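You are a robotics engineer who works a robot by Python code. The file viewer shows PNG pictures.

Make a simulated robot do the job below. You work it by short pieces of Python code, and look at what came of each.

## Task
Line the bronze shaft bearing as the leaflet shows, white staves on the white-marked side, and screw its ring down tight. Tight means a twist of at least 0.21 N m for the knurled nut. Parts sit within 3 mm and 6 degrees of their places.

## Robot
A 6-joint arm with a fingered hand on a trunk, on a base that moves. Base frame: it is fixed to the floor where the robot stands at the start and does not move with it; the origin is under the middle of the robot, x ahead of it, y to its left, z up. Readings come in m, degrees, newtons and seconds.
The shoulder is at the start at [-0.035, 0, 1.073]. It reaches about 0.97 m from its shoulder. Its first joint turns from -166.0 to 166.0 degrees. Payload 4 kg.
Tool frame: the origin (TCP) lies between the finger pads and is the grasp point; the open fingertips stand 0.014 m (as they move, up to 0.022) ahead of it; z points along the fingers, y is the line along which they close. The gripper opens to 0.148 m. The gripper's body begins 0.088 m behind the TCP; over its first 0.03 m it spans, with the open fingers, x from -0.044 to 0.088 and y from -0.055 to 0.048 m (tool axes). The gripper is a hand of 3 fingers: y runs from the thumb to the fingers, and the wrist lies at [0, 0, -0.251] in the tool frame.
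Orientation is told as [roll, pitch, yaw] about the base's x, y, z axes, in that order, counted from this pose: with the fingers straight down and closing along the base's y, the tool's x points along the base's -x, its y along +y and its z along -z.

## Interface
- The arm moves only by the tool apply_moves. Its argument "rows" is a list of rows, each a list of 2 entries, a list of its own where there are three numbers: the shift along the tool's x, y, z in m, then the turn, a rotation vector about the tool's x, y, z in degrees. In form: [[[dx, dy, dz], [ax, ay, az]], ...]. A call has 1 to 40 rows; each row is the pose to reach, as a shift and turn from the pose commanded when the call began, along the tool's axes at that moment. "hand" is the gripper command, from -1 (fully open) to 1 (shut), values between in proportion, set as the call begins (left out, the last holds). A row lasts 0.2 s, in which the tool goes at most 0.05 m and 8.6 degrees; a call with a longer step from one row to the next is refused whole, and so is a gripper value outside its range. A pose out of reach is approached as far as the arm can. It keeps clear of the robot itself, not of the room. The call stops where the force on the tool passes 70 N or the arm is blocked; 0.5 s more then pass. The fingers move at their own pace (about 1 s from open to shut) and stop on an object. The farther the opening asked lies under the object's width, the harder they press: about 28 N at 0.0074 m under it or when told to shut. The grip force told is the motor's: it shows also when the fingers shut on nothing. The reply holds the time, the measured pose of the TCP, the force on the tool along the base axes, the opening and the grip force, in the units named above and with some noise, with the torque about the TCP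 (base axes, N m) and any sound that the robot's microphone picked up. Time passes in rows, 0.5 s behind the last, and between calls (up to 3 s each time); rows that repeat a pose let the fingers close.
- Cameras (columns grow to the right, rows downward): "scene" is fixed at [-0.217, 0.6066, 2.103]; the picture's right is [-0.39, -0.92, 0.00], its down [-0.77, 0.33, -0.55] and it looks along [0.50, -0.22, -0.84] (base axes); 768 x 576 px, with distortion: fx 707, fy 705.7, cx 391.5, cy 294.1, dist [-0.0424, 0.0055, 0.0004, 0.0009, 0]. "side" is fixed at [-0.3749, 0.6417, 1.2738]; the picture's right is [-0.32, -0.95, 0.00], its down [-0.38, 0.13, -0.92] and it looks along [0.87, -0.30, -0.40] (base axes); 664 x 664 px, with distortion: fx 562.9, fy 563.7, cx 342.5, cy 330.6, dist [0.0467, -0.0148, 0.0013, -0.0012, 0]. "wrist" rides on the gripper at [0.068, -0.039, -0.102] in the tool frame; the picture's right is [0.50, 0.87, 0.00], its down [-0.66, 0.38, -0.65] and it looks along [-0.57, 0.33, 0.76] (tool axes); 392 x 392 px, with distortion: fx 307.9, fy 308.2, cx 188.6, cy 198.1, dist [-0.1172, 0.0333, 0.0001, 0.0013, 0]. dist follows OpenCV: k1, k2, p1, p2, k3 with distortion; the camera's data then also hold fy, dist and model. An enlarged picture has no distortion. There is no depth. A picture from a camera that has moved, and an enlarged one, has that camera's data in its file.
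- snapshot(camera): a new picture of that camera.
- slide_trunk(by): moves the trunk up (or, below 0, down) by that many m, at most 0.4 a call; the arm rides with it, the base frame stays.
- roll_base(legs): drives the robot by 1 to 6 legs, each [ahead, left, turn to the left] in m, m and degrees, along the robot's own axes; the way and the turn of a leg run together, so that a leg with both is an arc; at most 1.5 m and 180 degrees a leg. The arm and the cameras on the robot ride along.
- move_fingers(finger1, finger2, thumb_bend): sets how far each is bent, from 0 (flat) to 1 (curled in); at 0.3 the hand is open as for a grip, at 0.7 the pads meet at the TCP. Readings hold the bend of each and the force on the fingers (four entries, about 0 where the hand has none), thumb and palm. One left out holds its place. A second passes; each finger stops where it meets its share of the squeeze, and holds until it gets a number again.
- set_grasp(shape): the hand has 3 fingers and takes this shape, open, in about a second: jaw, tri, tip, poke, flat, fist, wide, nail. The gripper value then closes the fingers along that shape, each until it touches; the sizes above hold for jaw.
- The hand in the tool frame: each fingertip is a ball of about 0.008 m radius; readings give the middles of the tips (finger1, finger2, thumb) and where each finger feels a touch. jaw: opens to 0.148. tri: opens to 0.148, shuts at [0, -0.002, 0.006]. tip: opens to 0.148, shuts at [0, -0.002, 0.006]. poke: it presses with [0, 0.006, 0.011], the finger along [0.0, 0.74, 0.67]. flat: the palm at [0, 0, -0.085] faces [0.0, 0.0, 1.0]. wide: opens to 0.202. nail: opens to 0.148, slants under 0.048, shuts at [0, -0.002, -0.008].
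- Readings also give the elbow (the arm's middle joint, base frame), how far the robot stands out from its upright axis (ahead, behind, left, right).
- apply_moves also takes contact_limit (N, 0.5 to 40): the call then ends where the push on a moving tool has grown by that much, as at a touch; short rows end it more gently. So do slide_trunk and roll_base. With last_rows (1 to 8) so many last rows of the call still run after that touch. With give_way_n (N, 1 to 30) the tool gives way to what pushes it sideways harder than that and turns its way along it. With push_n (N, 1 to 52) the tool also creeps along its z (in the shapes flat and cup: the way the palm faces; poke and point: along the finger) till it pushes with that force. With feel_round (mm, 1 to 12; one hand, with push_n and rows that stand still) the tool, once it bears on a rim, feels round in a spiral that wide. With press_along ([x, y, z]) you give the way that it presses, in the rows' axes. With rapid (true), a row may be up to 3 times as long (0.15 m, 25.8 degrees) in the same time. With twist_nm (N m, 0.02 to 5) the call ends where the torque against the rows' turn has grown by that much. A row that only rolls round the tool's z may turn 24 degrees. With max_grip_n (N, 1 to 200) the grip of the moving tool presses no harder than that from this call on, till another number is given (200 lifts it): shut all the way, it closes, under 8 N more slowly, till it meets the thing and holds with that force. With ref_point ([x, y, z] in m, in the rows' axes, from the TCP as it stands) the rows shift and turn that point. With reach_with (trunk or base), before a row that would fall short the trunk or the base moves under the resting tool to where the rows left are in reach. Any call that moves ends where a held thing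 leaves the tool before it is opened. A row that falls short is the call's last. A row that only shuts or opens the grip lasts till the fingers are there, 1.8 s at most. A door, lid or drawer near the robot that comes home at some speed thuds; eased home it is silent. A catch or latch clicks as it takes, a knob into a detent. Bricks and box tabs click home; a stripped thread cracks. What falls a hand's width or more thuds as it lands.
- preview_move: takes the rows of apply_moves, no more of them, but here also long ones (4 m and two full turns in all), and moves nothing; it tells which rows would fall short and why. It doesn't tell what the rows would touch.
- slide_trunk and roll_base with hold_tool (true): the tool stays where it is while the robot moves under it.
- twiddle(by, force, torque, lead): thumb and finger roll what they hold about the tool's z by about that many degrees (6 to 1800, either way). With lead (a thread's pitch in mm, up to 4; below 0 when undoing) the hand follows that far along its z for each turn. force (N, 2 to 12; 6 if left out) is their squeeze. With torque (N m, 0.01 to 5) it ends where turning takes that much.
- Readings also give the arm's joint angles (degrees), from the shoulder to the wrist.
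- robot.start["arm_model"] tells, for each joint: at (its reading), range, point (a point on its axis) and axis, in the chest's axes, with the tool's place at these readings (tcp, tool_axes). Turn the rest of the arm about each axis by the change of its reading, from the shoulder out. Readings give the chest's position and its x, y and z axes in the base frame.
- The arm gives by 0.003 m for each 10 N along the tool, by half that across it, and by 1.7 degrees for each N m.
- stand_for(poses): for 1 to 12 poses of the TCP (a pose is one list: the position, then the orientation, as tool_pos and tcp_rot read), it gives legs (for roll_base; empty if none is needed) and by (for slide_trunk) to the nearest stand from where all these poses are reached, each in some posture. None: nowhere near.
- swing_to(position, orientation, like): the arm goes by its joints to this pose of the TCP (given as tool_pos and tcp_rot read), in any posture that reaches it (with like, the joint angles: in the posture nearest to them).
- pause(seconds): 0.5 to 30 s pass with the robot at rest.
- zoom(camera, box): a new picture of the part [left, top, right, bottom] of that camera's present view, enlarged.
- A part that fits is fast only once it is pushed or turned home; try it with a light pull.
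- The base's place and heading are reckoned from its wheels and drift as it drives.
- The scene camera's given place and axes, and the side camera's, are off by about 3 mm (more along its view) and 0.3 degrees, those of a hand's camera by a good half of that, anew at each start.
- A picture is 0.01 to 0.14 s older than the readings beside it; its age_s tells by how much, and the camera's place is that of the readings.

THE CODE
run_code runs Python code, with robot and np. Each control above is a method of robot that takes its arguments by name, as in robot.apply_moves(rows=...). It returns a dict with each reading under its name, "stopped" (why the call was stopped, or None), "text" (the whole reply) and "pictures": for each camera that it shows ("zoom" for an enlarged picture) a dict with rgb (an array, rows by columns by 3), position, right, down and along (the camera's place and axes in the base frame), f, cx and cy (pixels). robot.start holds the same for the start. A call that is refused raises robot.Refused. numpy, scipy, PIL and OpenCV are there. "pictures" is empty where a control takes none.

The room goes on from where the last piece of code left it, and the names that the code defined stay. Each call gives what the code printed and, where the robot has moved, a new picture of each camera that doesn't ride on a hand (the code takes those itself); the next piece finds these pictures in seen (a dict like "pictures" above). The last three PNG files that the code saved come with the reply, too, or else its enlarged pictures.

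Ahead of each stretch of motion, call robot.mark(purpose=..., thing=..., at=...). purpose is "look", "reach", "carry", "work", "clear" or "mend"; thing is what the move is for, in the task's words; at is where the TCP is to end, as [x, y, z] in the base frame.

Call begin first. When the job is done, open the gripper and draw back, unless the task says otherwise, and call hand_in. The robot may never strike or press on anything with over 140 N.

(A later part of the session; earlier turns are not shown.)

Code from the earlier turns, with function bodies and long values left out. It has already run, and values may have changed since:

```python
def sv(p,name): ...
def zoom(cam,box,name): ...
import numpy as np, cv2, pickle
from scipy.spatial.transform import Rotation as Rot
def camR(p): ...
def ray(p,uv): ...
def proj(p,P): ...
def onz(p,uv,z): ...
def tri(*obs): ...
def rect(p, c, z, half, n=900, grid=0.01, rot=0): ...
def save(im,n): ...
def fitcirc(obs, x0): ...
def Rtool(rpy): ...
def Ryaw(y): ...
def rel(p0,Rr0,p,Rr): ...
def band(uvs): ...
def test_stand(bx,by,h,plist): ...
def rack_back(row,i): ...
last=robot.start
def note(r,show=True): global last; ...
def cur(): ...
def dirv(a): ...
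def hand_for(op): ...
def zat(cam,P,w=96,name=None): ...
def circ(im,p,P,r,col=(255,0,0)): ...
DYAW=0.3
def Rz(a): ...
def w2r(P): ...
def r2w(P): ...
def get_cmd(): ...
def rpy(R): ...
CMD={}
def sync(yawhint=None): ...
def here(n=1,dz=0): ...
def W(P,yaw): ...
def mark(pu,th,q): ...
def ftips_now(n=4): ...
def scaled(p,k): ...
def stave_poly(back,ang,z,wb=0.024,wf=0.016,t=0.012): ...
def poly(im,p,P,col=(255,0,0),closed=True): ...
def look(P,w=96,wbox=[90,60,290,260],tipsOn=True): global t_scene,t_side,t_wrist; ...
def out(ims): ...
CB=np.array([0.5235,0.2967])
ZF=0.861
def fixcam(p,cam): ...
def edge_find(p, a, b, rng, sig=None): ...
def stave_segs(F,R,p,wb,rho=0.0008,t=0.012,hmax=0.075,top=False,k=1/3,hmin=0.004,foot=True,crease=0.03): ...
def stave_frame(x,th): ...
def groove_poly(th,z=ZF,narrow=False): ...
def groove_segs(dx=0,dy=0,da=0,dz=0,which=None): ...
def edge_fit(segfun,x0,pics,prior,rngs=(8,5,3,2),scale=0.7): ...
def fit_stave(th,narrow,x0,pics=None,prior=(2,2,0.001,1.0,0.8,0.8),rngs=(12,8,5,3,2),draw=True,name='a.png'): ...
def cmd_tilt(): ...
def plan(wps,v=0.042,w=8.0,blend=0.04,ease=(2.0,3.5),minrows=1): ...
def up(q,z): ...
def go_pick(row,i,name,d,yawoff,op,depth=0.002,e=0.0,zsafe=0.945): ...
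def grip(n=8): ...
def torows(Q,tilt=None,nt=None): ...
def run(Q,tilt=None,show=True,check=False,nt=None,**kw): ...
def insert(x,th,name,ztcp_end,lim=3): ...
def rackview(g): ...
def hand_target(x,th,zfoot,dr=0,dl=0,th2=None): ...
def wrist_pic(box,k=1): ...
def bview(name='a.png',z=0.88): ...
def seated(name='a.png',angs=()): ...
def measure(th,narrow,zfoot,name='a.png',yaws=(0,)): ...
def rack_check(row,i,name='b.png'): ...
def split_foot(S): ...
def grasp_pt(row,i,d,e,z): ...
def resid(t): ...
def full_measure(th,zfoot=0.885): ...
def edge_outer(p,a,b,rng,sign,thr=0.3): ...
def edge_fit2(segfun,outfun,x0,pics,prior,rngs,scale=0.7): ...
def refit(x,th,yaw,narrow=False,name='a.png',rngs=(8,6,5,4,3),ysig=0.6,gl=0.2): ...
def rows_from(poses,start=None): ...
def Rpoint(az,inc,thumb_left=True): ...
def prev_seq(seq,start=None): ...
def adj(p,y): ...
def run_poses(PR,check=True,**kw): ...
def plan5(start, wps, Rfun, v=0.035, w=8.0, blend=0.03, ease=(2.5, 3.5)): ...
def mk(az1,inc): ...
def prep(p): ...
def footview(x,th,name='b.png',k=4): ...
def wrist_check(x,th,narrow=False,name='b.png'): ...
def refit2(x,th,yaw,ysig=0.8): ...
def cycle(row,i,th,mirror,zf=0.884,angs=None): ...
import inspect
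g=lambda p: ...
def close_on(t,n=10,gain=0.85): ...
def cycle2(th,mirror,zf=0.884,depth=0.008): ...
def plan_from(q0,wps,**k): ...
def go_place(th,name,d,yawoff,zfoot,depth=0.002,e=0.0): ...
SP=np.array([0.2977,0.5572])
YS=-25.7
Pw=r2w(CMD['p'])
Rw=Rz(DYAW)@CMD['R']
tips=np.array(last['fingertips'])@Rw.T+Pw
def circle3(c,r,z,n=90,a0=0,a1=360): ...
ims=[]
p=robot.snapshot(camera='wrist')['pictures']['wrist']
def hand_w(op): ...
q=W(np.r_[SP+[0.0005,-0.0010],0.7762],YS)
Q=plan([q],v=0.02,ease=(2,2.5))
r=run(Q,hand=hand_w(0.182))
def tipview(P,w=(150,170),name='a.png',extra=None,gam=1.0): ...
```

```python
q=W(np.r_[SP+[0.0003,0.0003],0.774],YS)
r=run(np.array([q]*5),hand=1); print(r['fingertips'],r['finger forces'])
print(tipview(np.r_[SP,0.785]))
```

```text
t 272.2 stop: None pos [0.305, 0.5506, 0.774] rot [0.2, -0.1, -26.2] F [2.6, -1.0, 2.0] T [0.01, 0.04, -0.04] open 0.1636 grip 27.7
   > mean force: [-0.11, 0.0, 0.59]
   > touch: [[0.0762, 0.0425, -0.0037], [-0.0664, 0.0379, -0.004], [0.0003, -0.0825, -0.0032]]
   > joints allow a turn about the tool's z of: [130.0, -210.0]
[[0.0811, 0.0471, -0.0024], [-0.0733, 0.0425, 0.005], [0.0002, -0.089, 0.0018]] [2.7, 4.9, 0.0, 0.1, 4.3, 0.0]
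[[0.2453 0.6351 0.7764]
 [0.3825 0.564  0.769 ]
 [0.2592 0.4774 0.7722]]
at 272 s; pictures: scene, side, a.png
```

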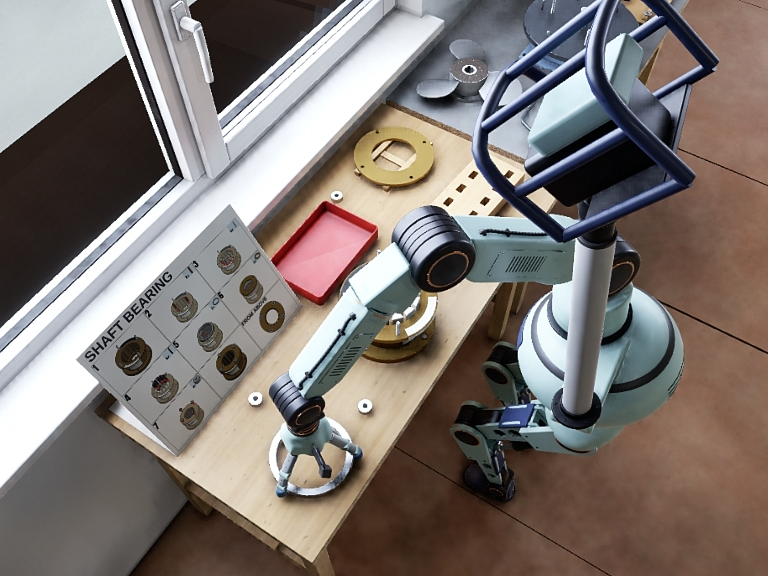

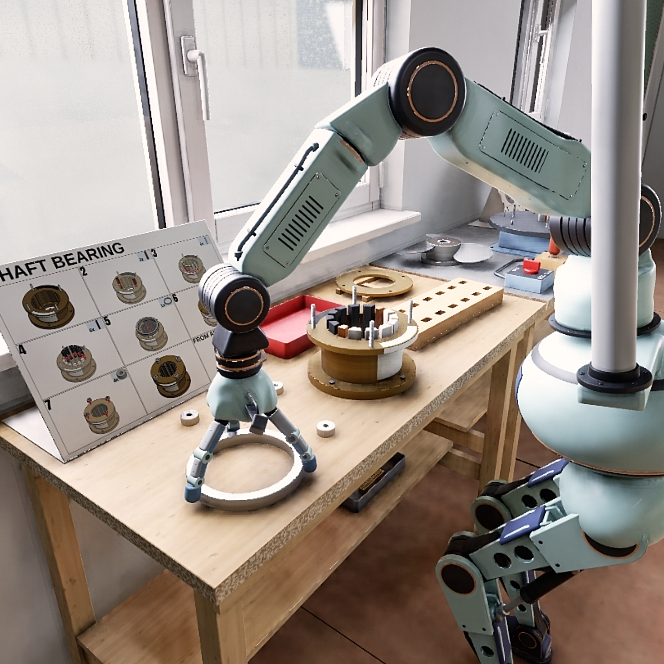

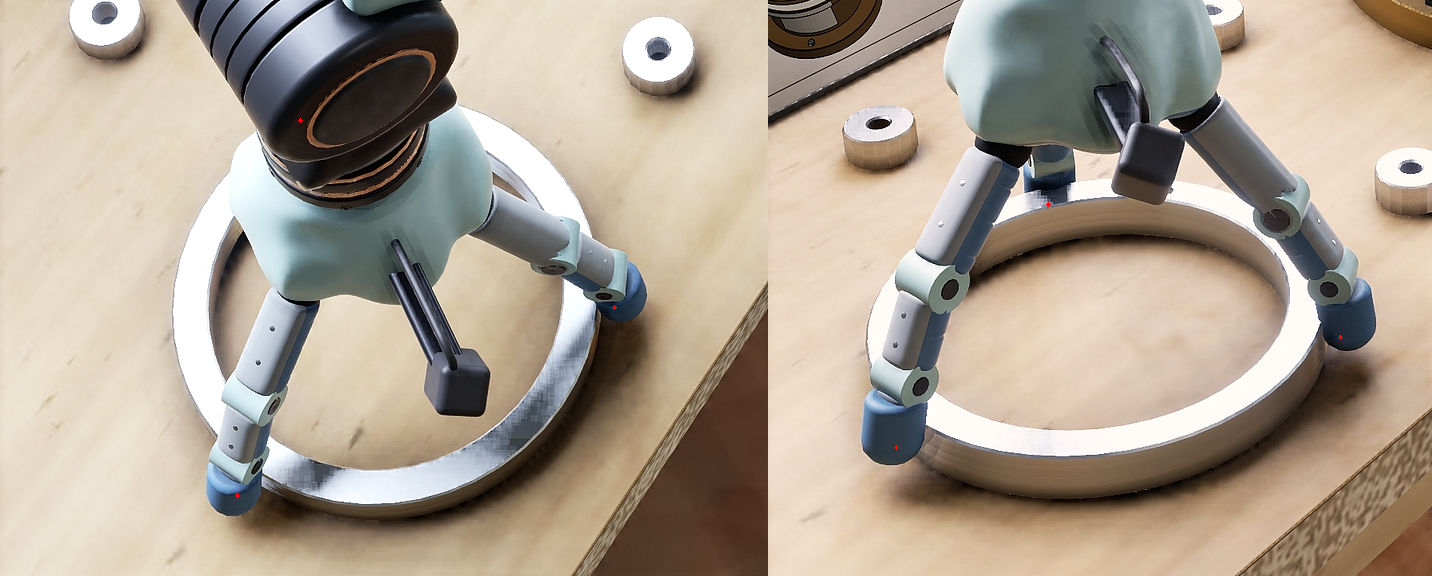

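```python
def centre_off(tips):
    a=np.linalg.norm(np.array(tips)[:,:2],axis=1); U=np.array(tips)[:,:2]/a[:,None]
    s=np.linalg.lstsq(np.c_[np.ones(3),U],a,rcond=None)[0]; return s
s=centre_off(last['fingertips']); print(s)
q0=here()[0]; q=q0.copy(); q[:3]+=CMD['R']@np.r_[s[1:],0]; q[2]-=0.0008
r=run(np.array([q0,(q0+q)/2,q]),hand=hand_w(0.178)); print(r['fingertips'],r['finger forces'])
r=run(here(2),hand=1); print(r['fingertips'],r['finger forces'],centre_off(r['fingertips']))
print(tipview(np.r_[SP,0.785]))
```

```text
[0.0892 0.0052 0.0002]
t 273.9 stop: None pos [0.298, 0.5524, 0.7732] rot [0.1, 0.0, -26.1] F [-0.3, -0.9, 0.2] T [0.0, 0.0, 0.0] open 0.1783 grip 0.1
   > joints allow a turn about the tool's z of: [130.0, -210.0]
[[0.0845, 0.0486, -0.0042], [-0.0844, 0.0493, -0.0049], [-0.0003, -0.0973, -0.0038]] [0.0, 0.0, 0.0, 0.0, 0.0, 0.0]
t 275.5 stop: None pos [0.2991, 0.5534, 0.7743] rot [0.0, 0.0, -26.2] F [-0.1, 0.0, 2.8] T [-0.13, 0.03, -0.01] open 0.1601 grip 28.2
   > mean force: [0.07, -0.1, 1.11]
   > touch: [[0.0729, 0.0409, -0.0041], [-0.0701, 0.0412, -0.0046], [-0.0005, -0.0818, -0.004]]
   > joints allow a turn about the tool's z of: [130.0, -210.0]
[[0.0751, 0.045, 0.002], [-0.0751, 0.0429, 0.0032], [-0.0005, -0.0873, 0.0026]] [27.0, 27.2, 0.0, 0.0, 28.1, 0.0] [ 0.0871  0.0006 -0.0002]
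[[0.2452 0.633  0.7712]
 [0.3796 0.566  0.77  ]
 [0.256  0.4811 0.7706]]
at 275 s; pictures: scene, side, a.png
```

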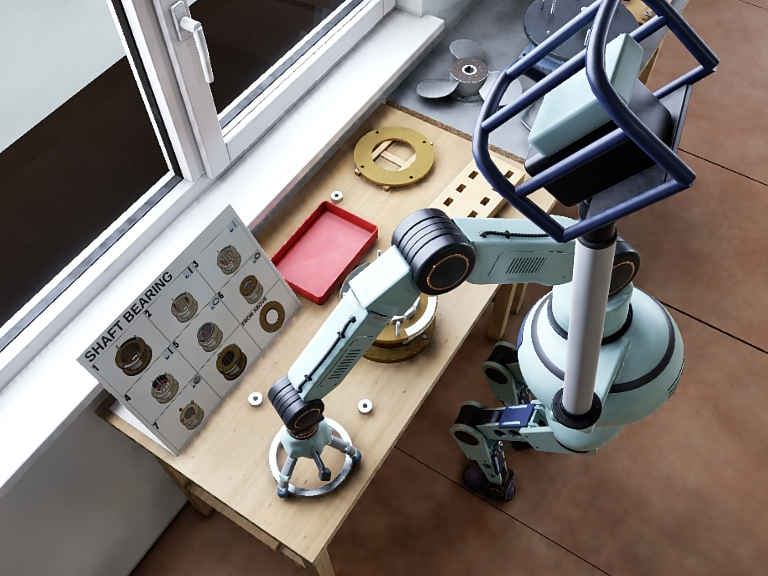

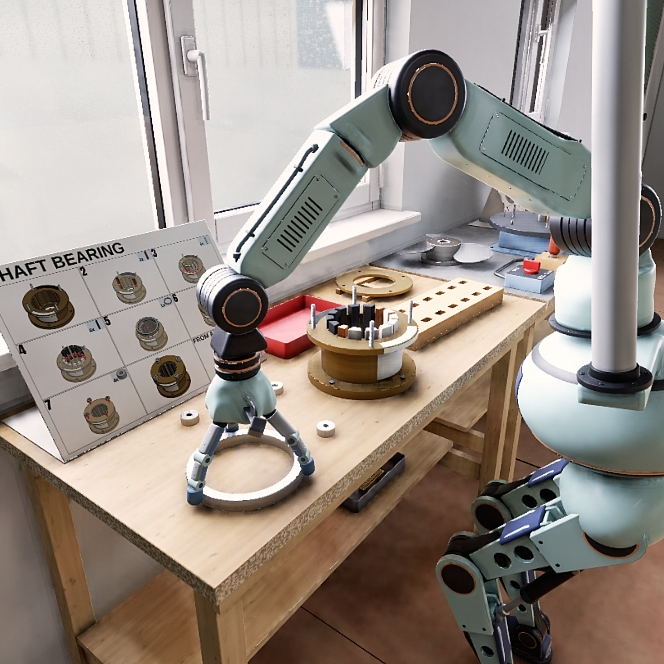

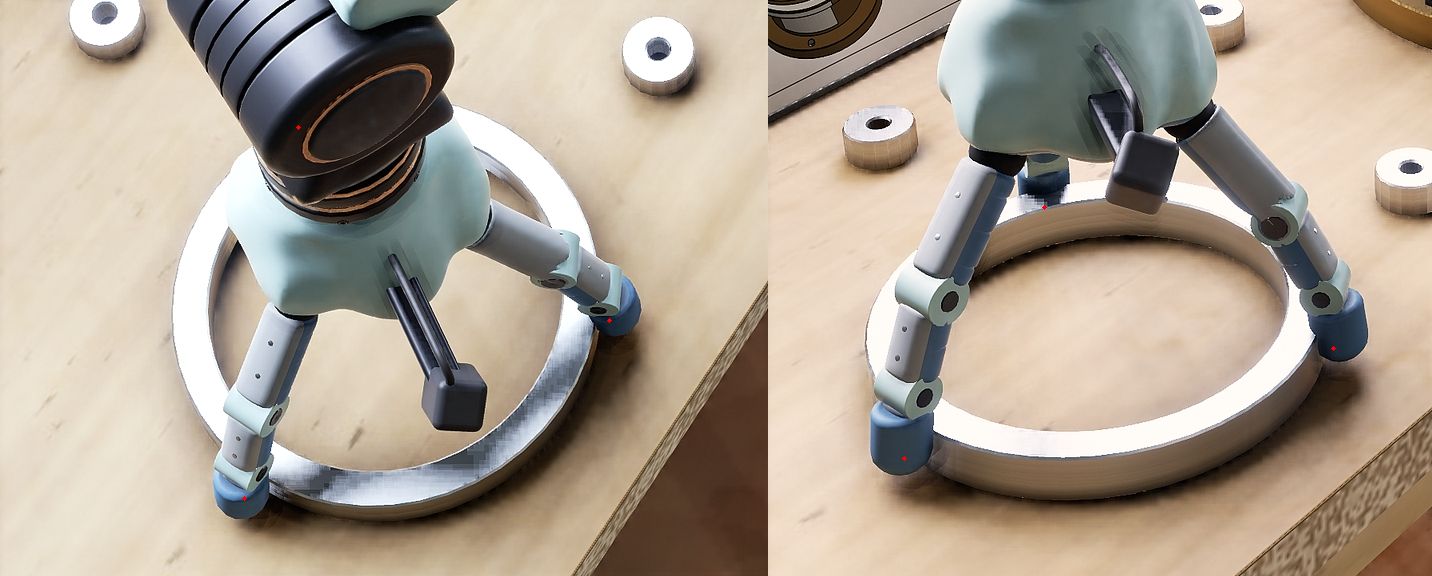

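```python
q0=here()[0]; Q=np.array([q0+[0,0,z,0] for z in (0.002,0.006,0.012,0.018,0.021)])
mark('carry','spacer ring',W(np.r_[CB,0.873],YS))
r=run(Q); print(r['fingertips'],r['finger forces'],centre_off(r['fingertips']))
print(tipview(np.r_[SP,0.80]))
```

```text
t 276.8 stop: None pos [0.2979, 0.5546, 0.7939] rot [0.1, 0.0, -26.1] F [0.0, -0.4, -3.5] T [0.01, 0.0, 0.01] open 0.1589 grip 28.5
   > touch: [[0.0719, 0.0414, -0.0038], [-0.0695, 0.041, -0.0042], [0.0001, -0.0824, -0.0034]]
   > joints allow a turn about the tool's z of: [130.0, -210.0]
[[0.0768, 0.0437, 0.0019], [-0.0751, 0.0429, 0.0032], [-0.0003, -0.0878, 0.0018]] [27.1, 26.3, 0.0, 0.0, 28.8, 0.0] [ 0.0876  0.0011 -0.0003]
[[0.2431 0.6326 0.7923]
 [0.3796 0.566  0.791 ]
 [0.2556 0.4807 0.7924]]
at 277 s; pictures: scene, side, a.png
```

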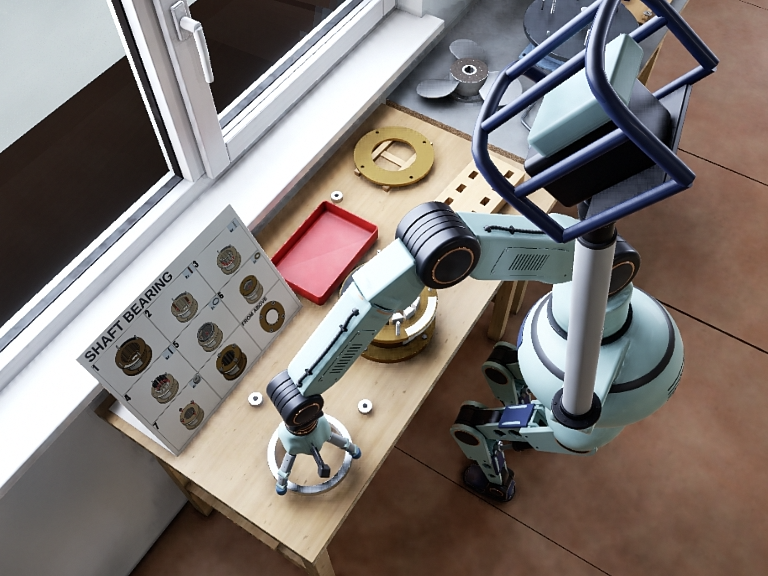

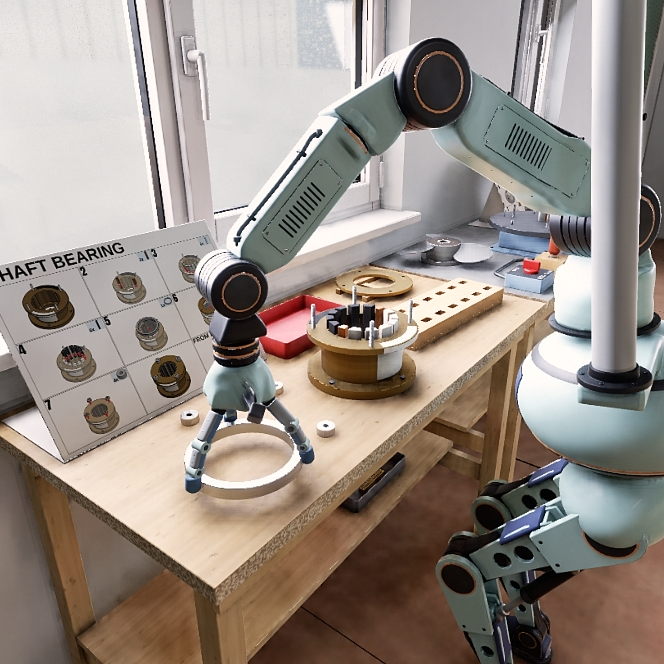

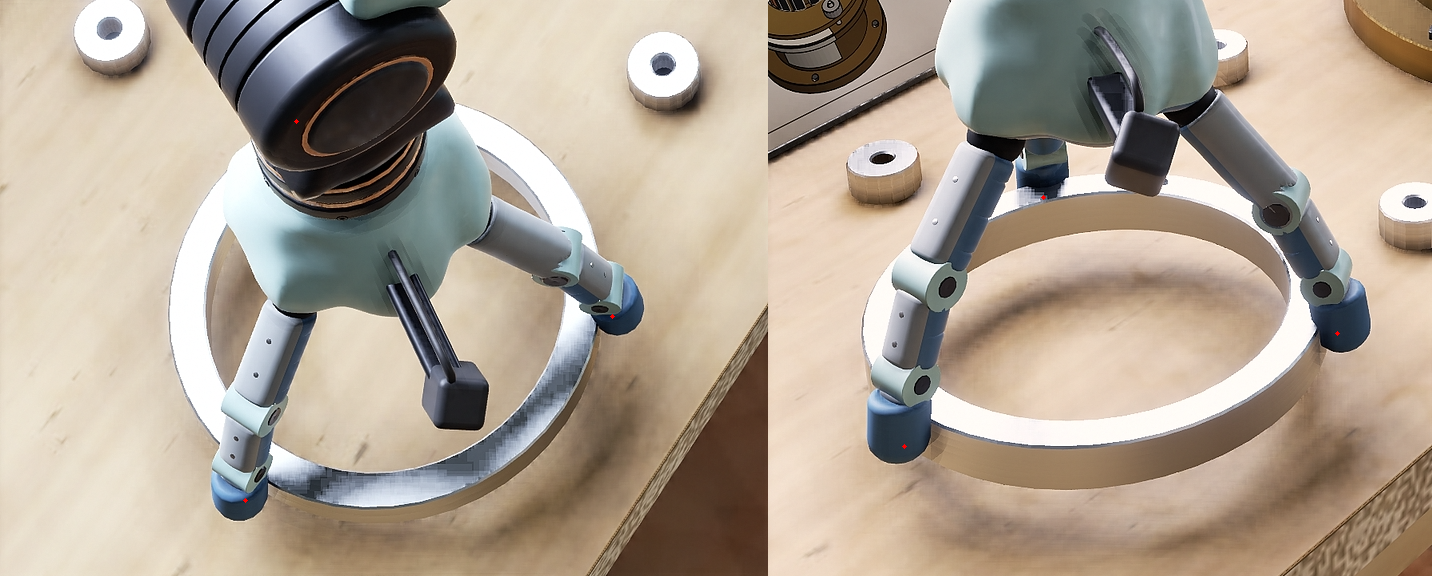

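```python
q0=here()[0]; qe=W(np.r_[CB-[0.0008,0],0.925],YS)
Q=plan([W(np.r_[SP+(CB-SP)*0.2,0.948],YS),up(qe,0.948),qe],blend=[0.07,0.03],ease=(2.5,4),v=0.04)
print(np.round(Q,3))
r=run(Q,check=True); print(r['fingertips'],r['finger forces'],centre_off(r['fingertips']))
print(tipview(np.r_[CB,0.90],w=(130,140),extra=[circle3(CB,0.0822,0.9305)]))
```

```text
[[  0.299   0.553   0.796 -26.   ]
 [  0.304   0.548   0.811 -26.   ]
 [  0.315   0.536   0.845 -26.   ]
 [  0.325   0.523   0.878 -26.   ]
 [  0.338   0.509   0.91  -26.   ]
 [  0.356   0.488   0.934 -26.   ]
 [  0.379   0.462   0.946 -26.   ]
 [  0.403   0.433   0.948 -26.   ]
 [  0.428   0.405   0.948 -26.   ]
 [  0.452   0.377   0.948 -26.   ]
 [  0.476   0.348   0.948 -26.   ]
 [  0.5     0.32    0.948 -26.   ]
 [  0.519   0.297   0.946 -26.   ]
 [  0.526   0.289   0.934 -26.   ]
 [  0.526   0.289   0.926 -26.   ]
 [  0.526   0.289   0.925 -26.   ]]
t 280.3 stop: None pos [0.526, 0.2898, 0.9248] rot [0.1, 0.0, -26.2] F [-0.3, -0.3, -3.9] T [-0.02, -0.01, 0.0] open 0.1582 grip 28.2
   > touch: [[0.0735, 0.04, -0.0029], [-0.07, 0.0395, -0.0032], [-0.0002, -0.0832, -0.0031]]
   > joints allow a turn about the tool's z of: [170.0, -170.0]
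[[0.0767, 0.0444, 0.002], [-0.0744, 0.0417, 0.003], [-0.0003, -0.0878, 0.0018]] [25.5, 25.0, 0.0, 0.0, 29.1, 0.0] [ 0.0872  0.0019 -0.0006]
[[0.4728 0.37   0.923 ]
 [0.6078 0.302  0.922 ]
 [0.4849 0.2175 0.9232]]
at 280 s; pictures: scene, side, a.png
```

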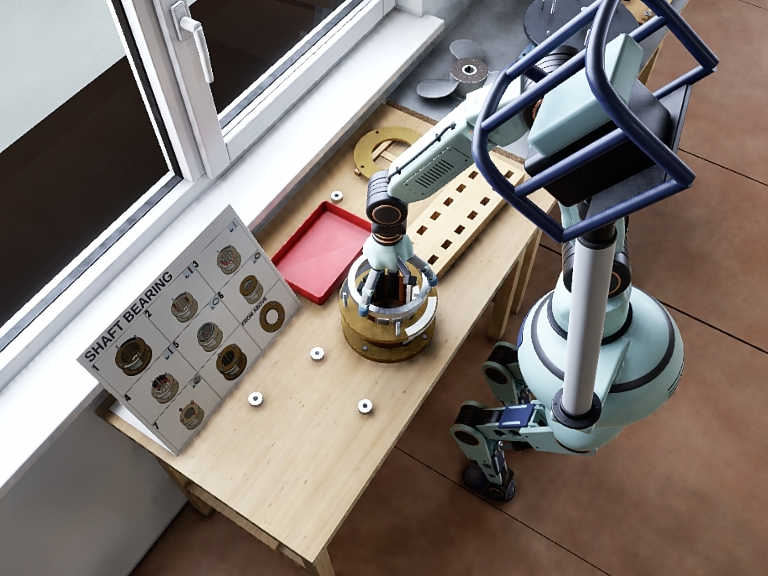

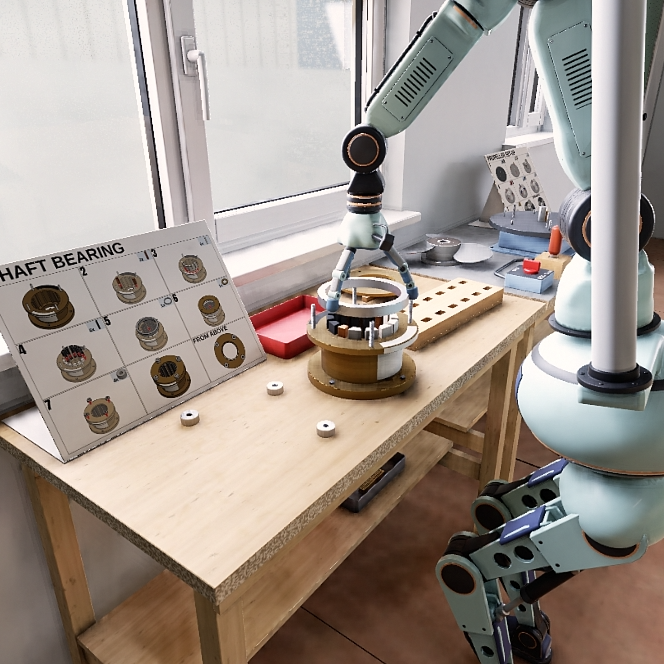

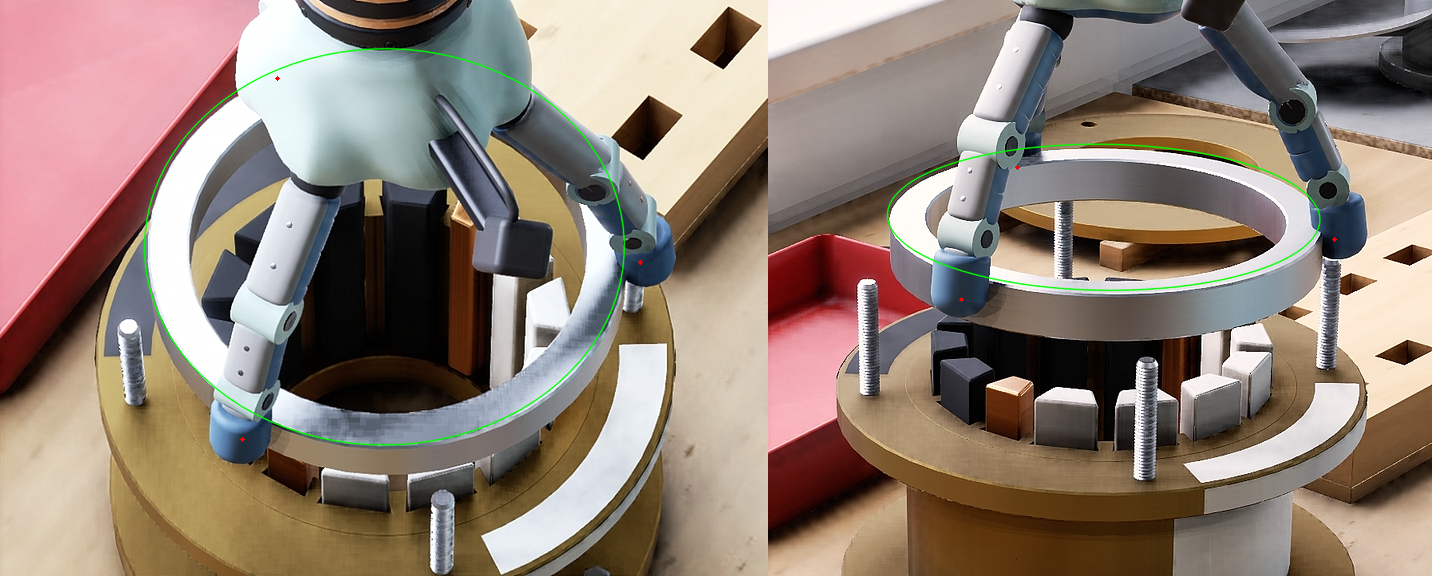

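```python
DARK=False
def ring_pts(x,r,dz,a):
    Rr=Rot.from_rotvec(np.radians([x[3],x[4],0])).as_matrix()
    a=np.radians(a); return np.c_[r*np.cos(a),r*np.sin(a),np.full(len(a),dz)]@Rr.T+np.array(x[:3])/1e3
def ring_fit(x0,pics,prior,rngs=(8,5,3,2),name='a.png',n=60,holes=None):
    # x: cx,cy,ztop (mm), tilt x,y (deg), ro, ri, h (mm)
    A=np.arange(n)*360/n; sel=[]
    for p in pics:
        v=np.array(p['position'])[:2]-np.array(x0[:2])/1e3; az=np.degrees(np.arctan2(v[1],v[0])); c=np.cos(np.radians(A+180/n-az))
        sel.append((A[c>0.25],A[c<-0.35]))
    def sf(x,k):
        S=[]
        for r,dz,a in ((x[5],0,A),(x[6],0,A),(x[5],-x[7],sel[k][0]),(x[6],-x[7],sel[k][1])):
            S.append(np.stack([ring_pts(x,r/1e3,dz/1e3,a+0.15*360/n),ring_pts(x,r/1e3,dz/1e3,a+0.85*360/n)],1))
        return proj(pics[k],np.vstack(S))
    x,M,inf=edge_fit(sf,x0,pics,prior,rngs=rngs); ims=[]
    for k,p in enumerate(pics):
        im=p['rgb'].copy()
        for a,b in sf(x,k):
            m=(a+b)/2;a=m+(a-m)*.5;b=m+(b-m)*.5
            cv2.line(im,tuple(np.round(a*16).astype(int)),tuple(np.round(b*16).astype(int)),(0,255,0),1,cv2.LINE_AA,4)
        ims.append(im if im.shape[0]==576 else im[44:620])
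    if name: save(np.hstack(ims),name)
    print('ring',np.round(x,2),inf); return x
pics=[fixcam(zat(c,np.r_[CB,0.915],w),c) for c,w in (('scene',112),('side',110))]
xs=ring_fit([CB[0]*1e3,CB[1]*1e3,929,0,0,82.2,69,18],pics,[3,3,3,1,1,1,1,1]); print(xs[:2]-CB*1e3)
```

```text
ring [523.04 295.75 928.9    0.21  -0.02  81.99  68.95  17.93] (268, 0.33)
[-0.4617 -0.9523]
at 280 s; pictures: a.png
```

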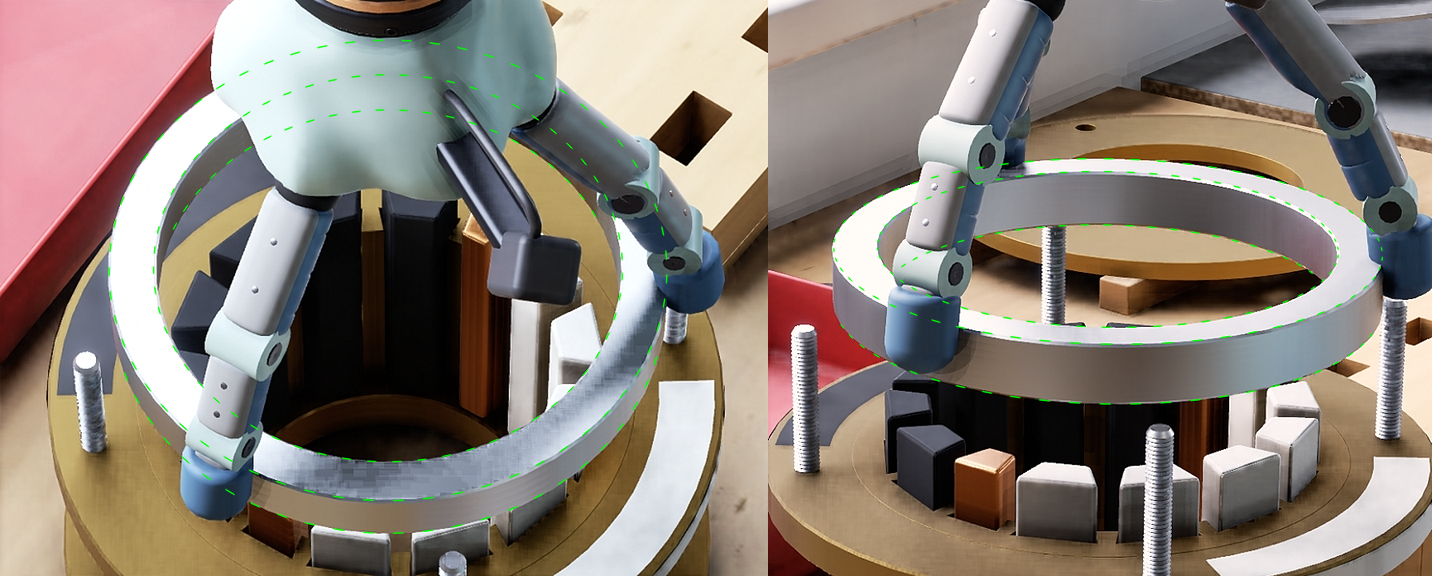

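```python
q0=here()[0]; d=np.r_[CB-xs[:2]/1e3,0,0]; gap=(xs[2]-xs[7])/1e3-ZF; print(gap)
zs=np.r_[np.arange(0.005,gap-0.004,0.005),gap-0.002,gap,gap+0.0008]
Q=np.array([q0+d*min(1,(i+1)/2)-[0,0,z,0] for i,z in enumerate(zs)])
mark('carry','spacer ring',Q[-1])
r=run(Q,contact_limit=6); print(r['fingertips'],r['finger forces'])
pics=[fixcam(zat(c,np.r_[CB,0.875],w),c) for c,w in (('scene',112),('side',110))]
xs2=ring_fit([CB[0]*1e3,CB[1]*1e3,879,0,0,82,69,18],pics,[3,3,3,1,1,.3,.3,.3]); print(xs2[:2]-CB*1e3)
```

```text
0.04996721723399544
t 282.9 stop: None pos [0.5254, 0.2902, 0.8746] rot [0.0, 0.0, -26.1] F [0.0, 0.5, 1.1] T [-0.17, 0.07, -0.03] open 0.1582 grip 28.3
   > touch: [[0.0734, 0.0398, -0.0025], [-0.0694, 0.0394, -0.0031], [0.0001, -0.0829, -0.0031]]
   > joints allow a turn about the tool's z of: [170.0, -170.0]
[[0.0775, 0.0438, 0.0019], [-0.0744, 0.0417, 0.003], [-0.0003, -0.0878, 0.0018]] [25.8, 24.1, 0.1, 0.0, 30.8, 0.0]
ring [522.93 296.77 879.28   0.07   0.01  82.    68.9   17.92] (244, 0.4)
[-0.5719  0.0741]
at 283 s; pictures: scene, side, a.png
```

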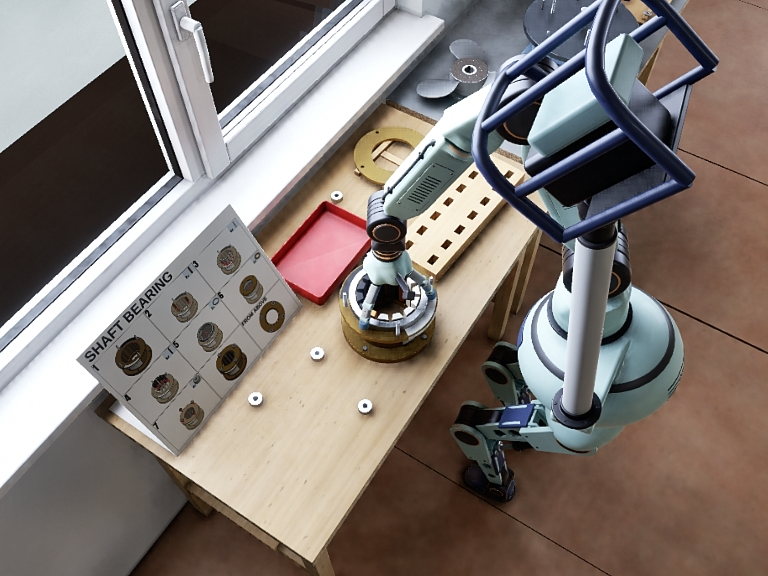

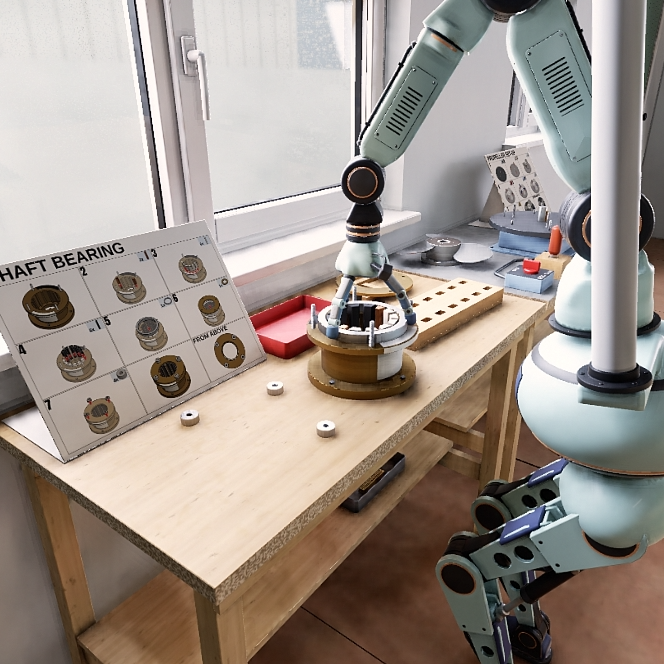

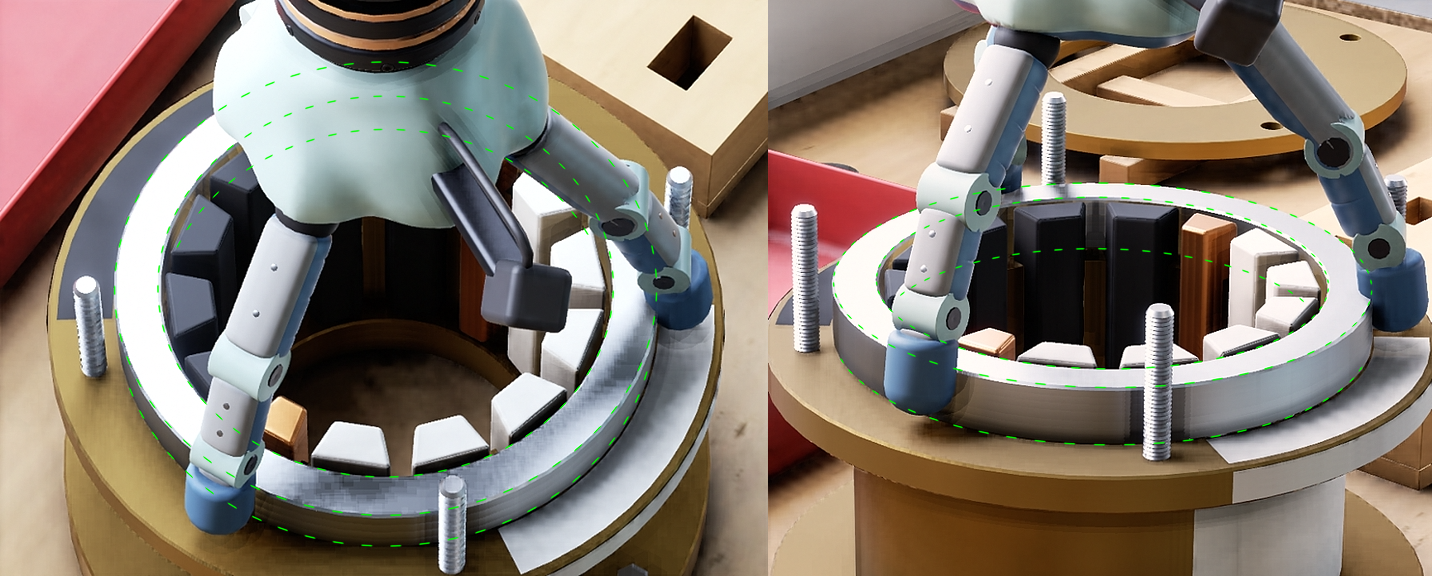

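```python
BR=np.array([0.968,0.0921])
pics=[fixcam(zat(c,np.r_[BR,0.78],w),c) for c,w in (('scene',96),('side',100))]
xb=ring_fit([BR[0]*1e3,BR[1]*1e3,783,0,0,103,57.5,8],pics,[3,3,3,.2,.2,2,2,1.5]); print(xb)
p=pics[0]; sv(p,'b.png')
```

```text
ring [968.32  92.15 782.92  -0.05   0.05 103.25  57.84   7.73] (231, 0.27)
[968.322   92.1451 782.9158  -0.0529   0.0481 103.2494  57.8351   7.7333]
at 283 s; pictures: a.png, b.png
```

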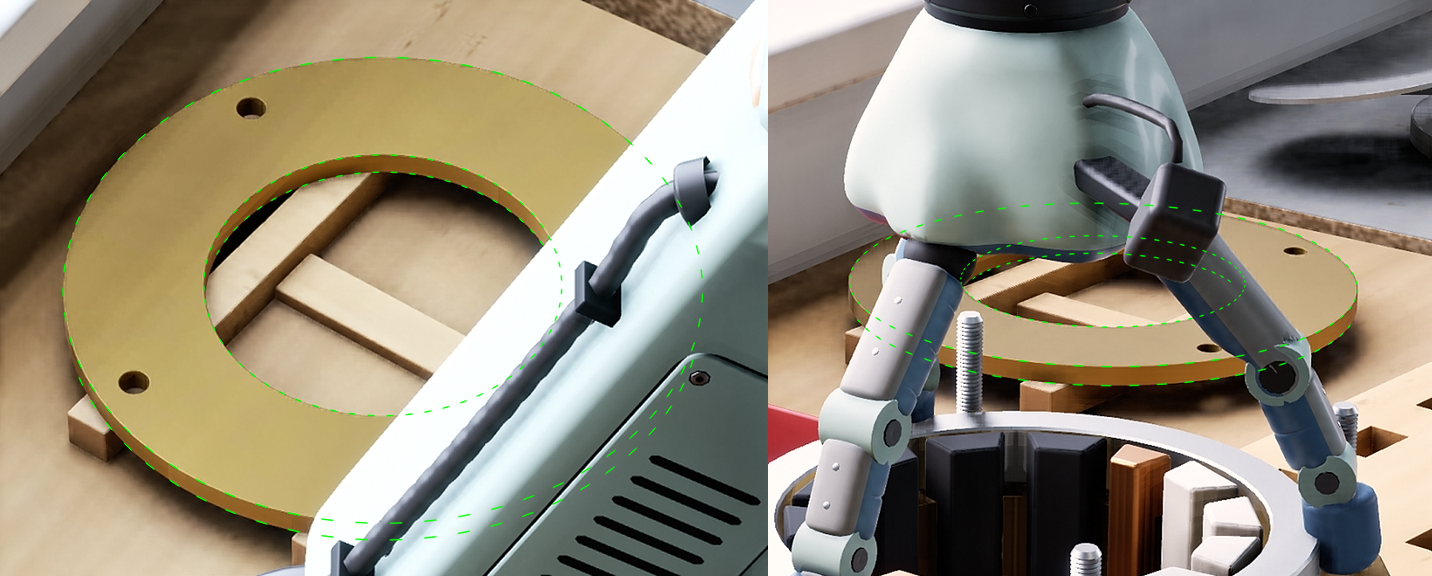

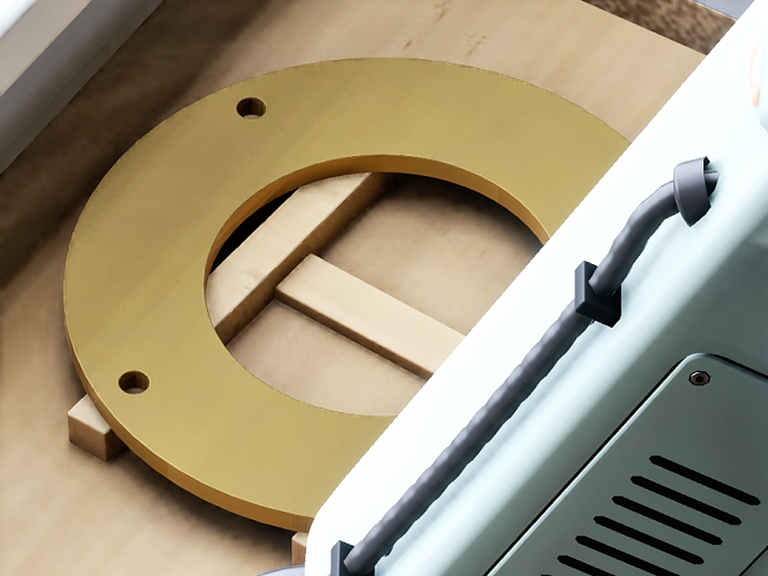

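```python
mark('clear','spacer ring',here()[0])
r=note(robot.move_fingers(finger1=0,finger2=0,thumb_bend=0)); print(r['fingertips'],r['bend'],r['finger forces'],np.linalg.norm(np.array(r['fingertips'])[:,:2],axis=1),r['shape'])
print(tipview(np.r_[CB,0.89],w=(150,160)))
```

```text
t 284.2 stop: None pos [0.527, 0.2916, 0.8737] rot [0.1, 0.0, -26.1] F [0.0, -0.1, 0.0] T [0.0, 0.0, -0.02] open 0.1785 grip 0.1
   > mean force: [0.1, 0.16, -0.4]
[[0.0968, 0.0566, -0.0137], [-0.0977, 0.0558, -0.0142], [-0.0004, -0.111, -0.0139]] [0.0, 0.0, 0.0] [0.1, 0.0, 0.0, 0.1, 0.1, 0.0] [0.1121 0.1125 0.111 ] fingers
[[0.4605 0.3906 0.8879]
 [0.6354 0.3056 0.8884]
 [0.4754 0.1975 0.8881]]
at 284 s; pictures: scene, side, a.png
```

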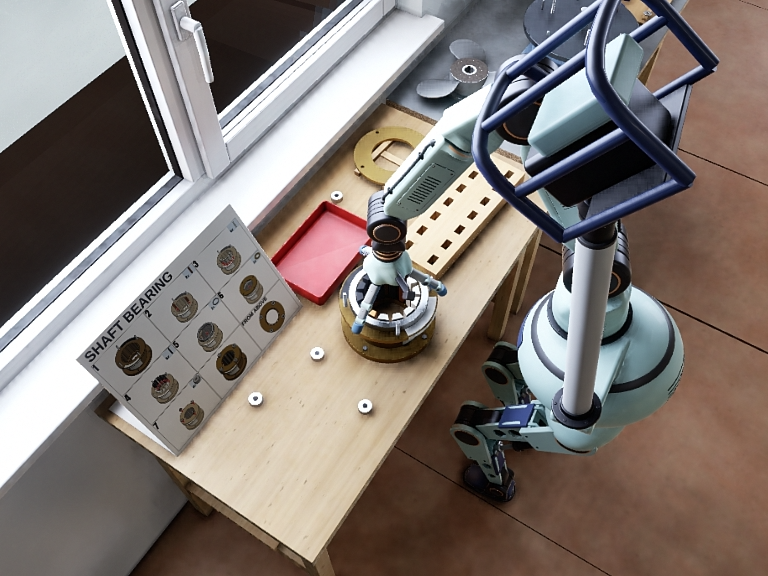

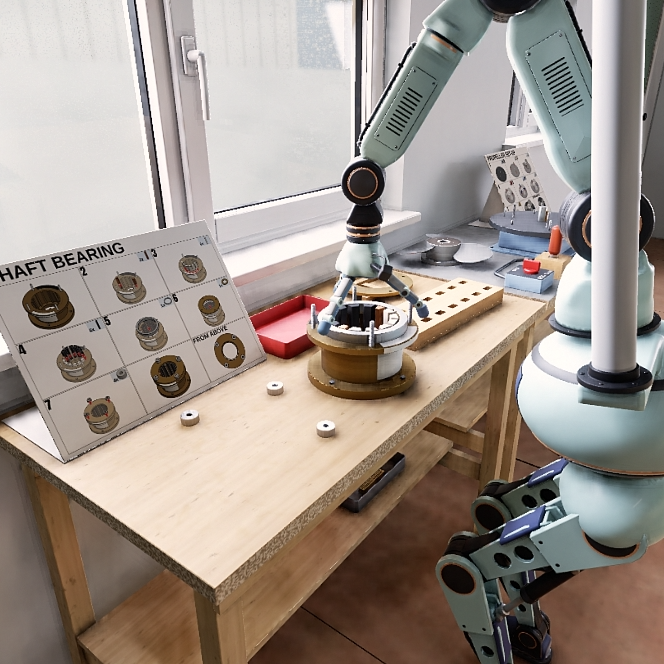

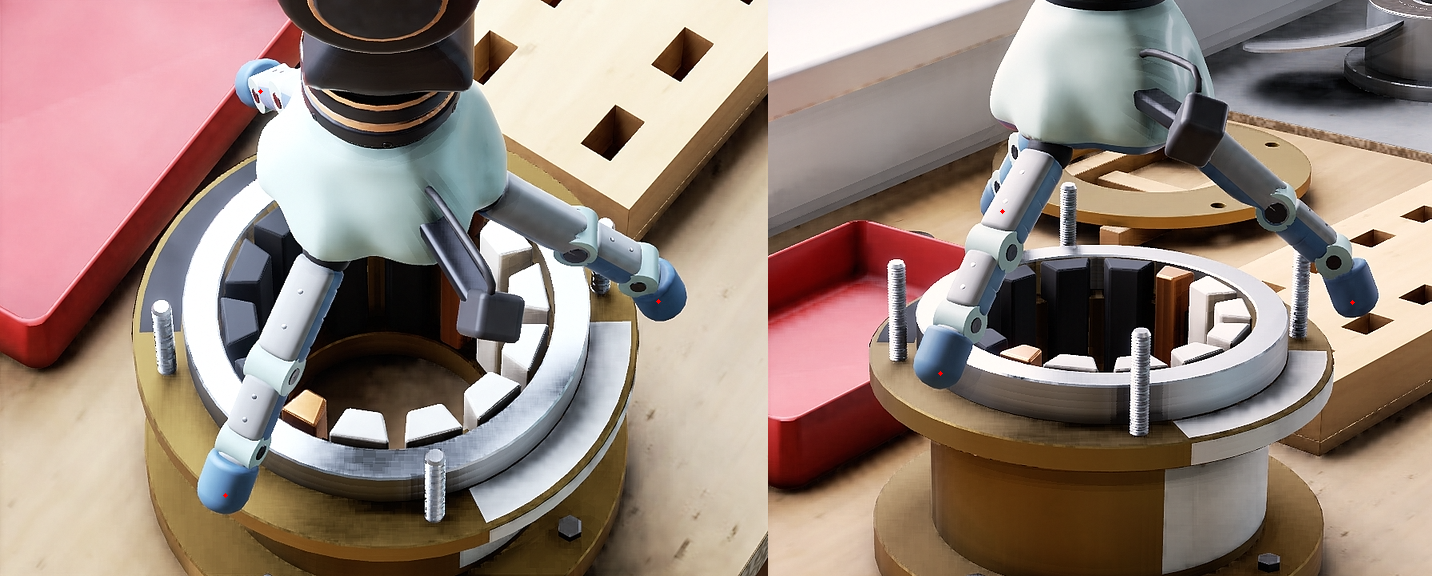

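```python
def fplane(fi=2,cam='side',r0=0.055,r1=0.135,z0=-0.07,z1=0.01,s=1e-4,w=70,off=0.0):
    Pw=r2w(CMD['p']); Rw=Rz(DYAW)@CMD['R']; u=[np.r_[dirv(30),0],np.r_[dirv(150),0],np.r_[dirv(-90),0]][fi]; nrm=np.cross([0,0,1],u)
    p=fixcam(zat(cam,Pw+Rw@(u*(r0+r1)/2+[0,0,(z0+z1)/2]),w),cam)
    rr,zz=np.meshgrid(np.arange(r0,r1,s),np.arange(z0,z1,s)); P=(rr[...,None]*u+zz[...,None]*np.array([0,0,1.])+off*nrm)@Rw.T+Pw
    uv=proj(p,P).astype(np.float32); im=np.ascontiguousarray(cv2.remap(p['rgb'],uv[...,0],uv[...,1],cv2.INTER_CUBIC))
    for r_ in np.arange(np.ceil(r0*100)/100,r1,0.01): x=int(round((r_-r0)/s)); cv2.line(im,(x,0),(x,im.shape[0]),(255,255,0),1); cv2.putText(im,'%d'%round(r_*1e3),(x+2,12),0,0.4,(255,0,0),1)
    for z_ in np.arange(np.ceil(z0*100)/100,z1,0.01): y=int(round((z_-z0)/s)); cv2.line(im,(0,y),(im.shape[1],y),(255,255,0),1); cv2.putText(im,'%d'%round(z_*1e3),(2,y+12),0,0.4,(255,0,0),1)
    t=np.array(last['fingertips'][fi]); cv2.circle(im,(int((t@u-r0)/s),int((t[2]-z0)/s)),int(0.008/s),(255,0,0),1)
    return im
save(fplane(),'a.png')
```

```text
at 284 s; pictures: a.png
```

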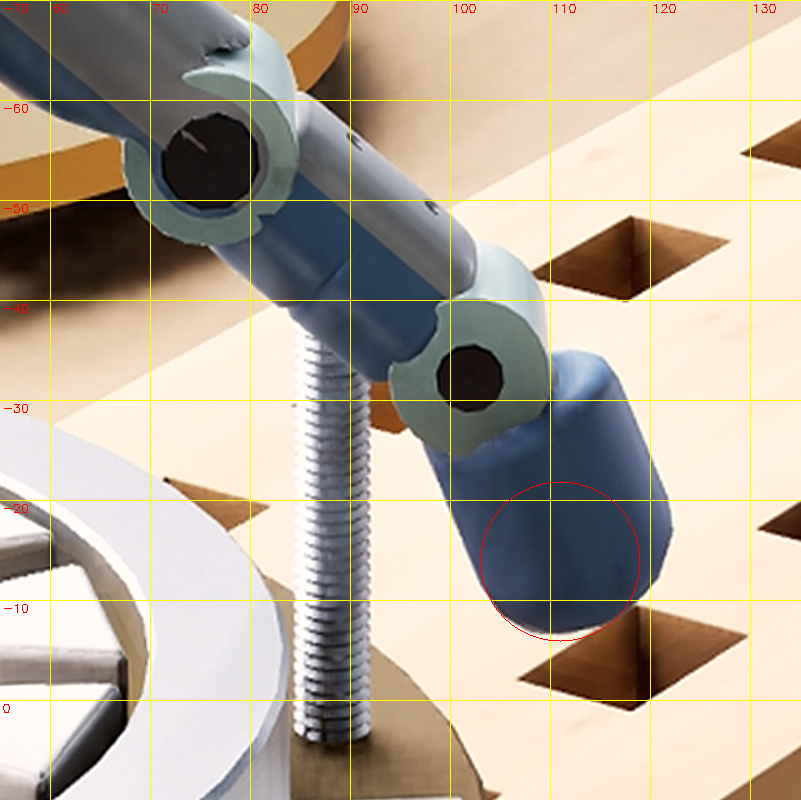

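```python
BR=xb[:2]/1e3
U=np.array([0.825,0.566]);U/=np.linalg.norm(U);V=np.array([-U[1],U[0]])
def uline(u,z,v0,v1): return np.array([np.r_[U*u+V*v,z] for v in np.linspace(v0,v1,20)])
vb=BR@V; print('ring u,v',BR@U,vb)
ims=[]
for c,w in (('scene',200),('side',200)):
    p=fixcam(zat(c,np.r_[BR+0.06*U,0.83],w),c); im=p['rgb'].copy()
    poly(im,p,uline(0.954,0.88,vb-0.1,vb+0.3),(0,255,0),False); poly(im,p,uline(0.954,0.85,vb-0.1,vb+0.3),(255,0,0),False)
    ims.append(im)
save(np.hstack([ims[0],ims[1][44:620]]),'a.png')
p0=fixcam(robot.start['pictures']['scene'],'scene')
im,topx,inv=rect(p0,BR,0.775,0.2,n=800,grid=0.02)
im2,topx2,_=rect(p0,BR,0.799,0.2,n=800,grid=0.02)
for I in (im,im2):
    cv2.circle(I,topx(*BR),int(0.123/0.4*800),(0,255,0),1)
    for a in (-39.7,80.3,200.3): cv2.circle(I,topx(*(BR+0.112*dirv(a))),20,(255,0,0),1)
    for a in (-9.7,110.3,230.3): cv2.circle(I,topx(*(BR+0.112*dirv(a))),20,(0,0,255),1)
save(np.hstack([im,im2]),'b.png')
```

```text
ring u,v 0.8506026100286043 -0.4718191802870809
at 284 s; pictures: a.png, b.png
```

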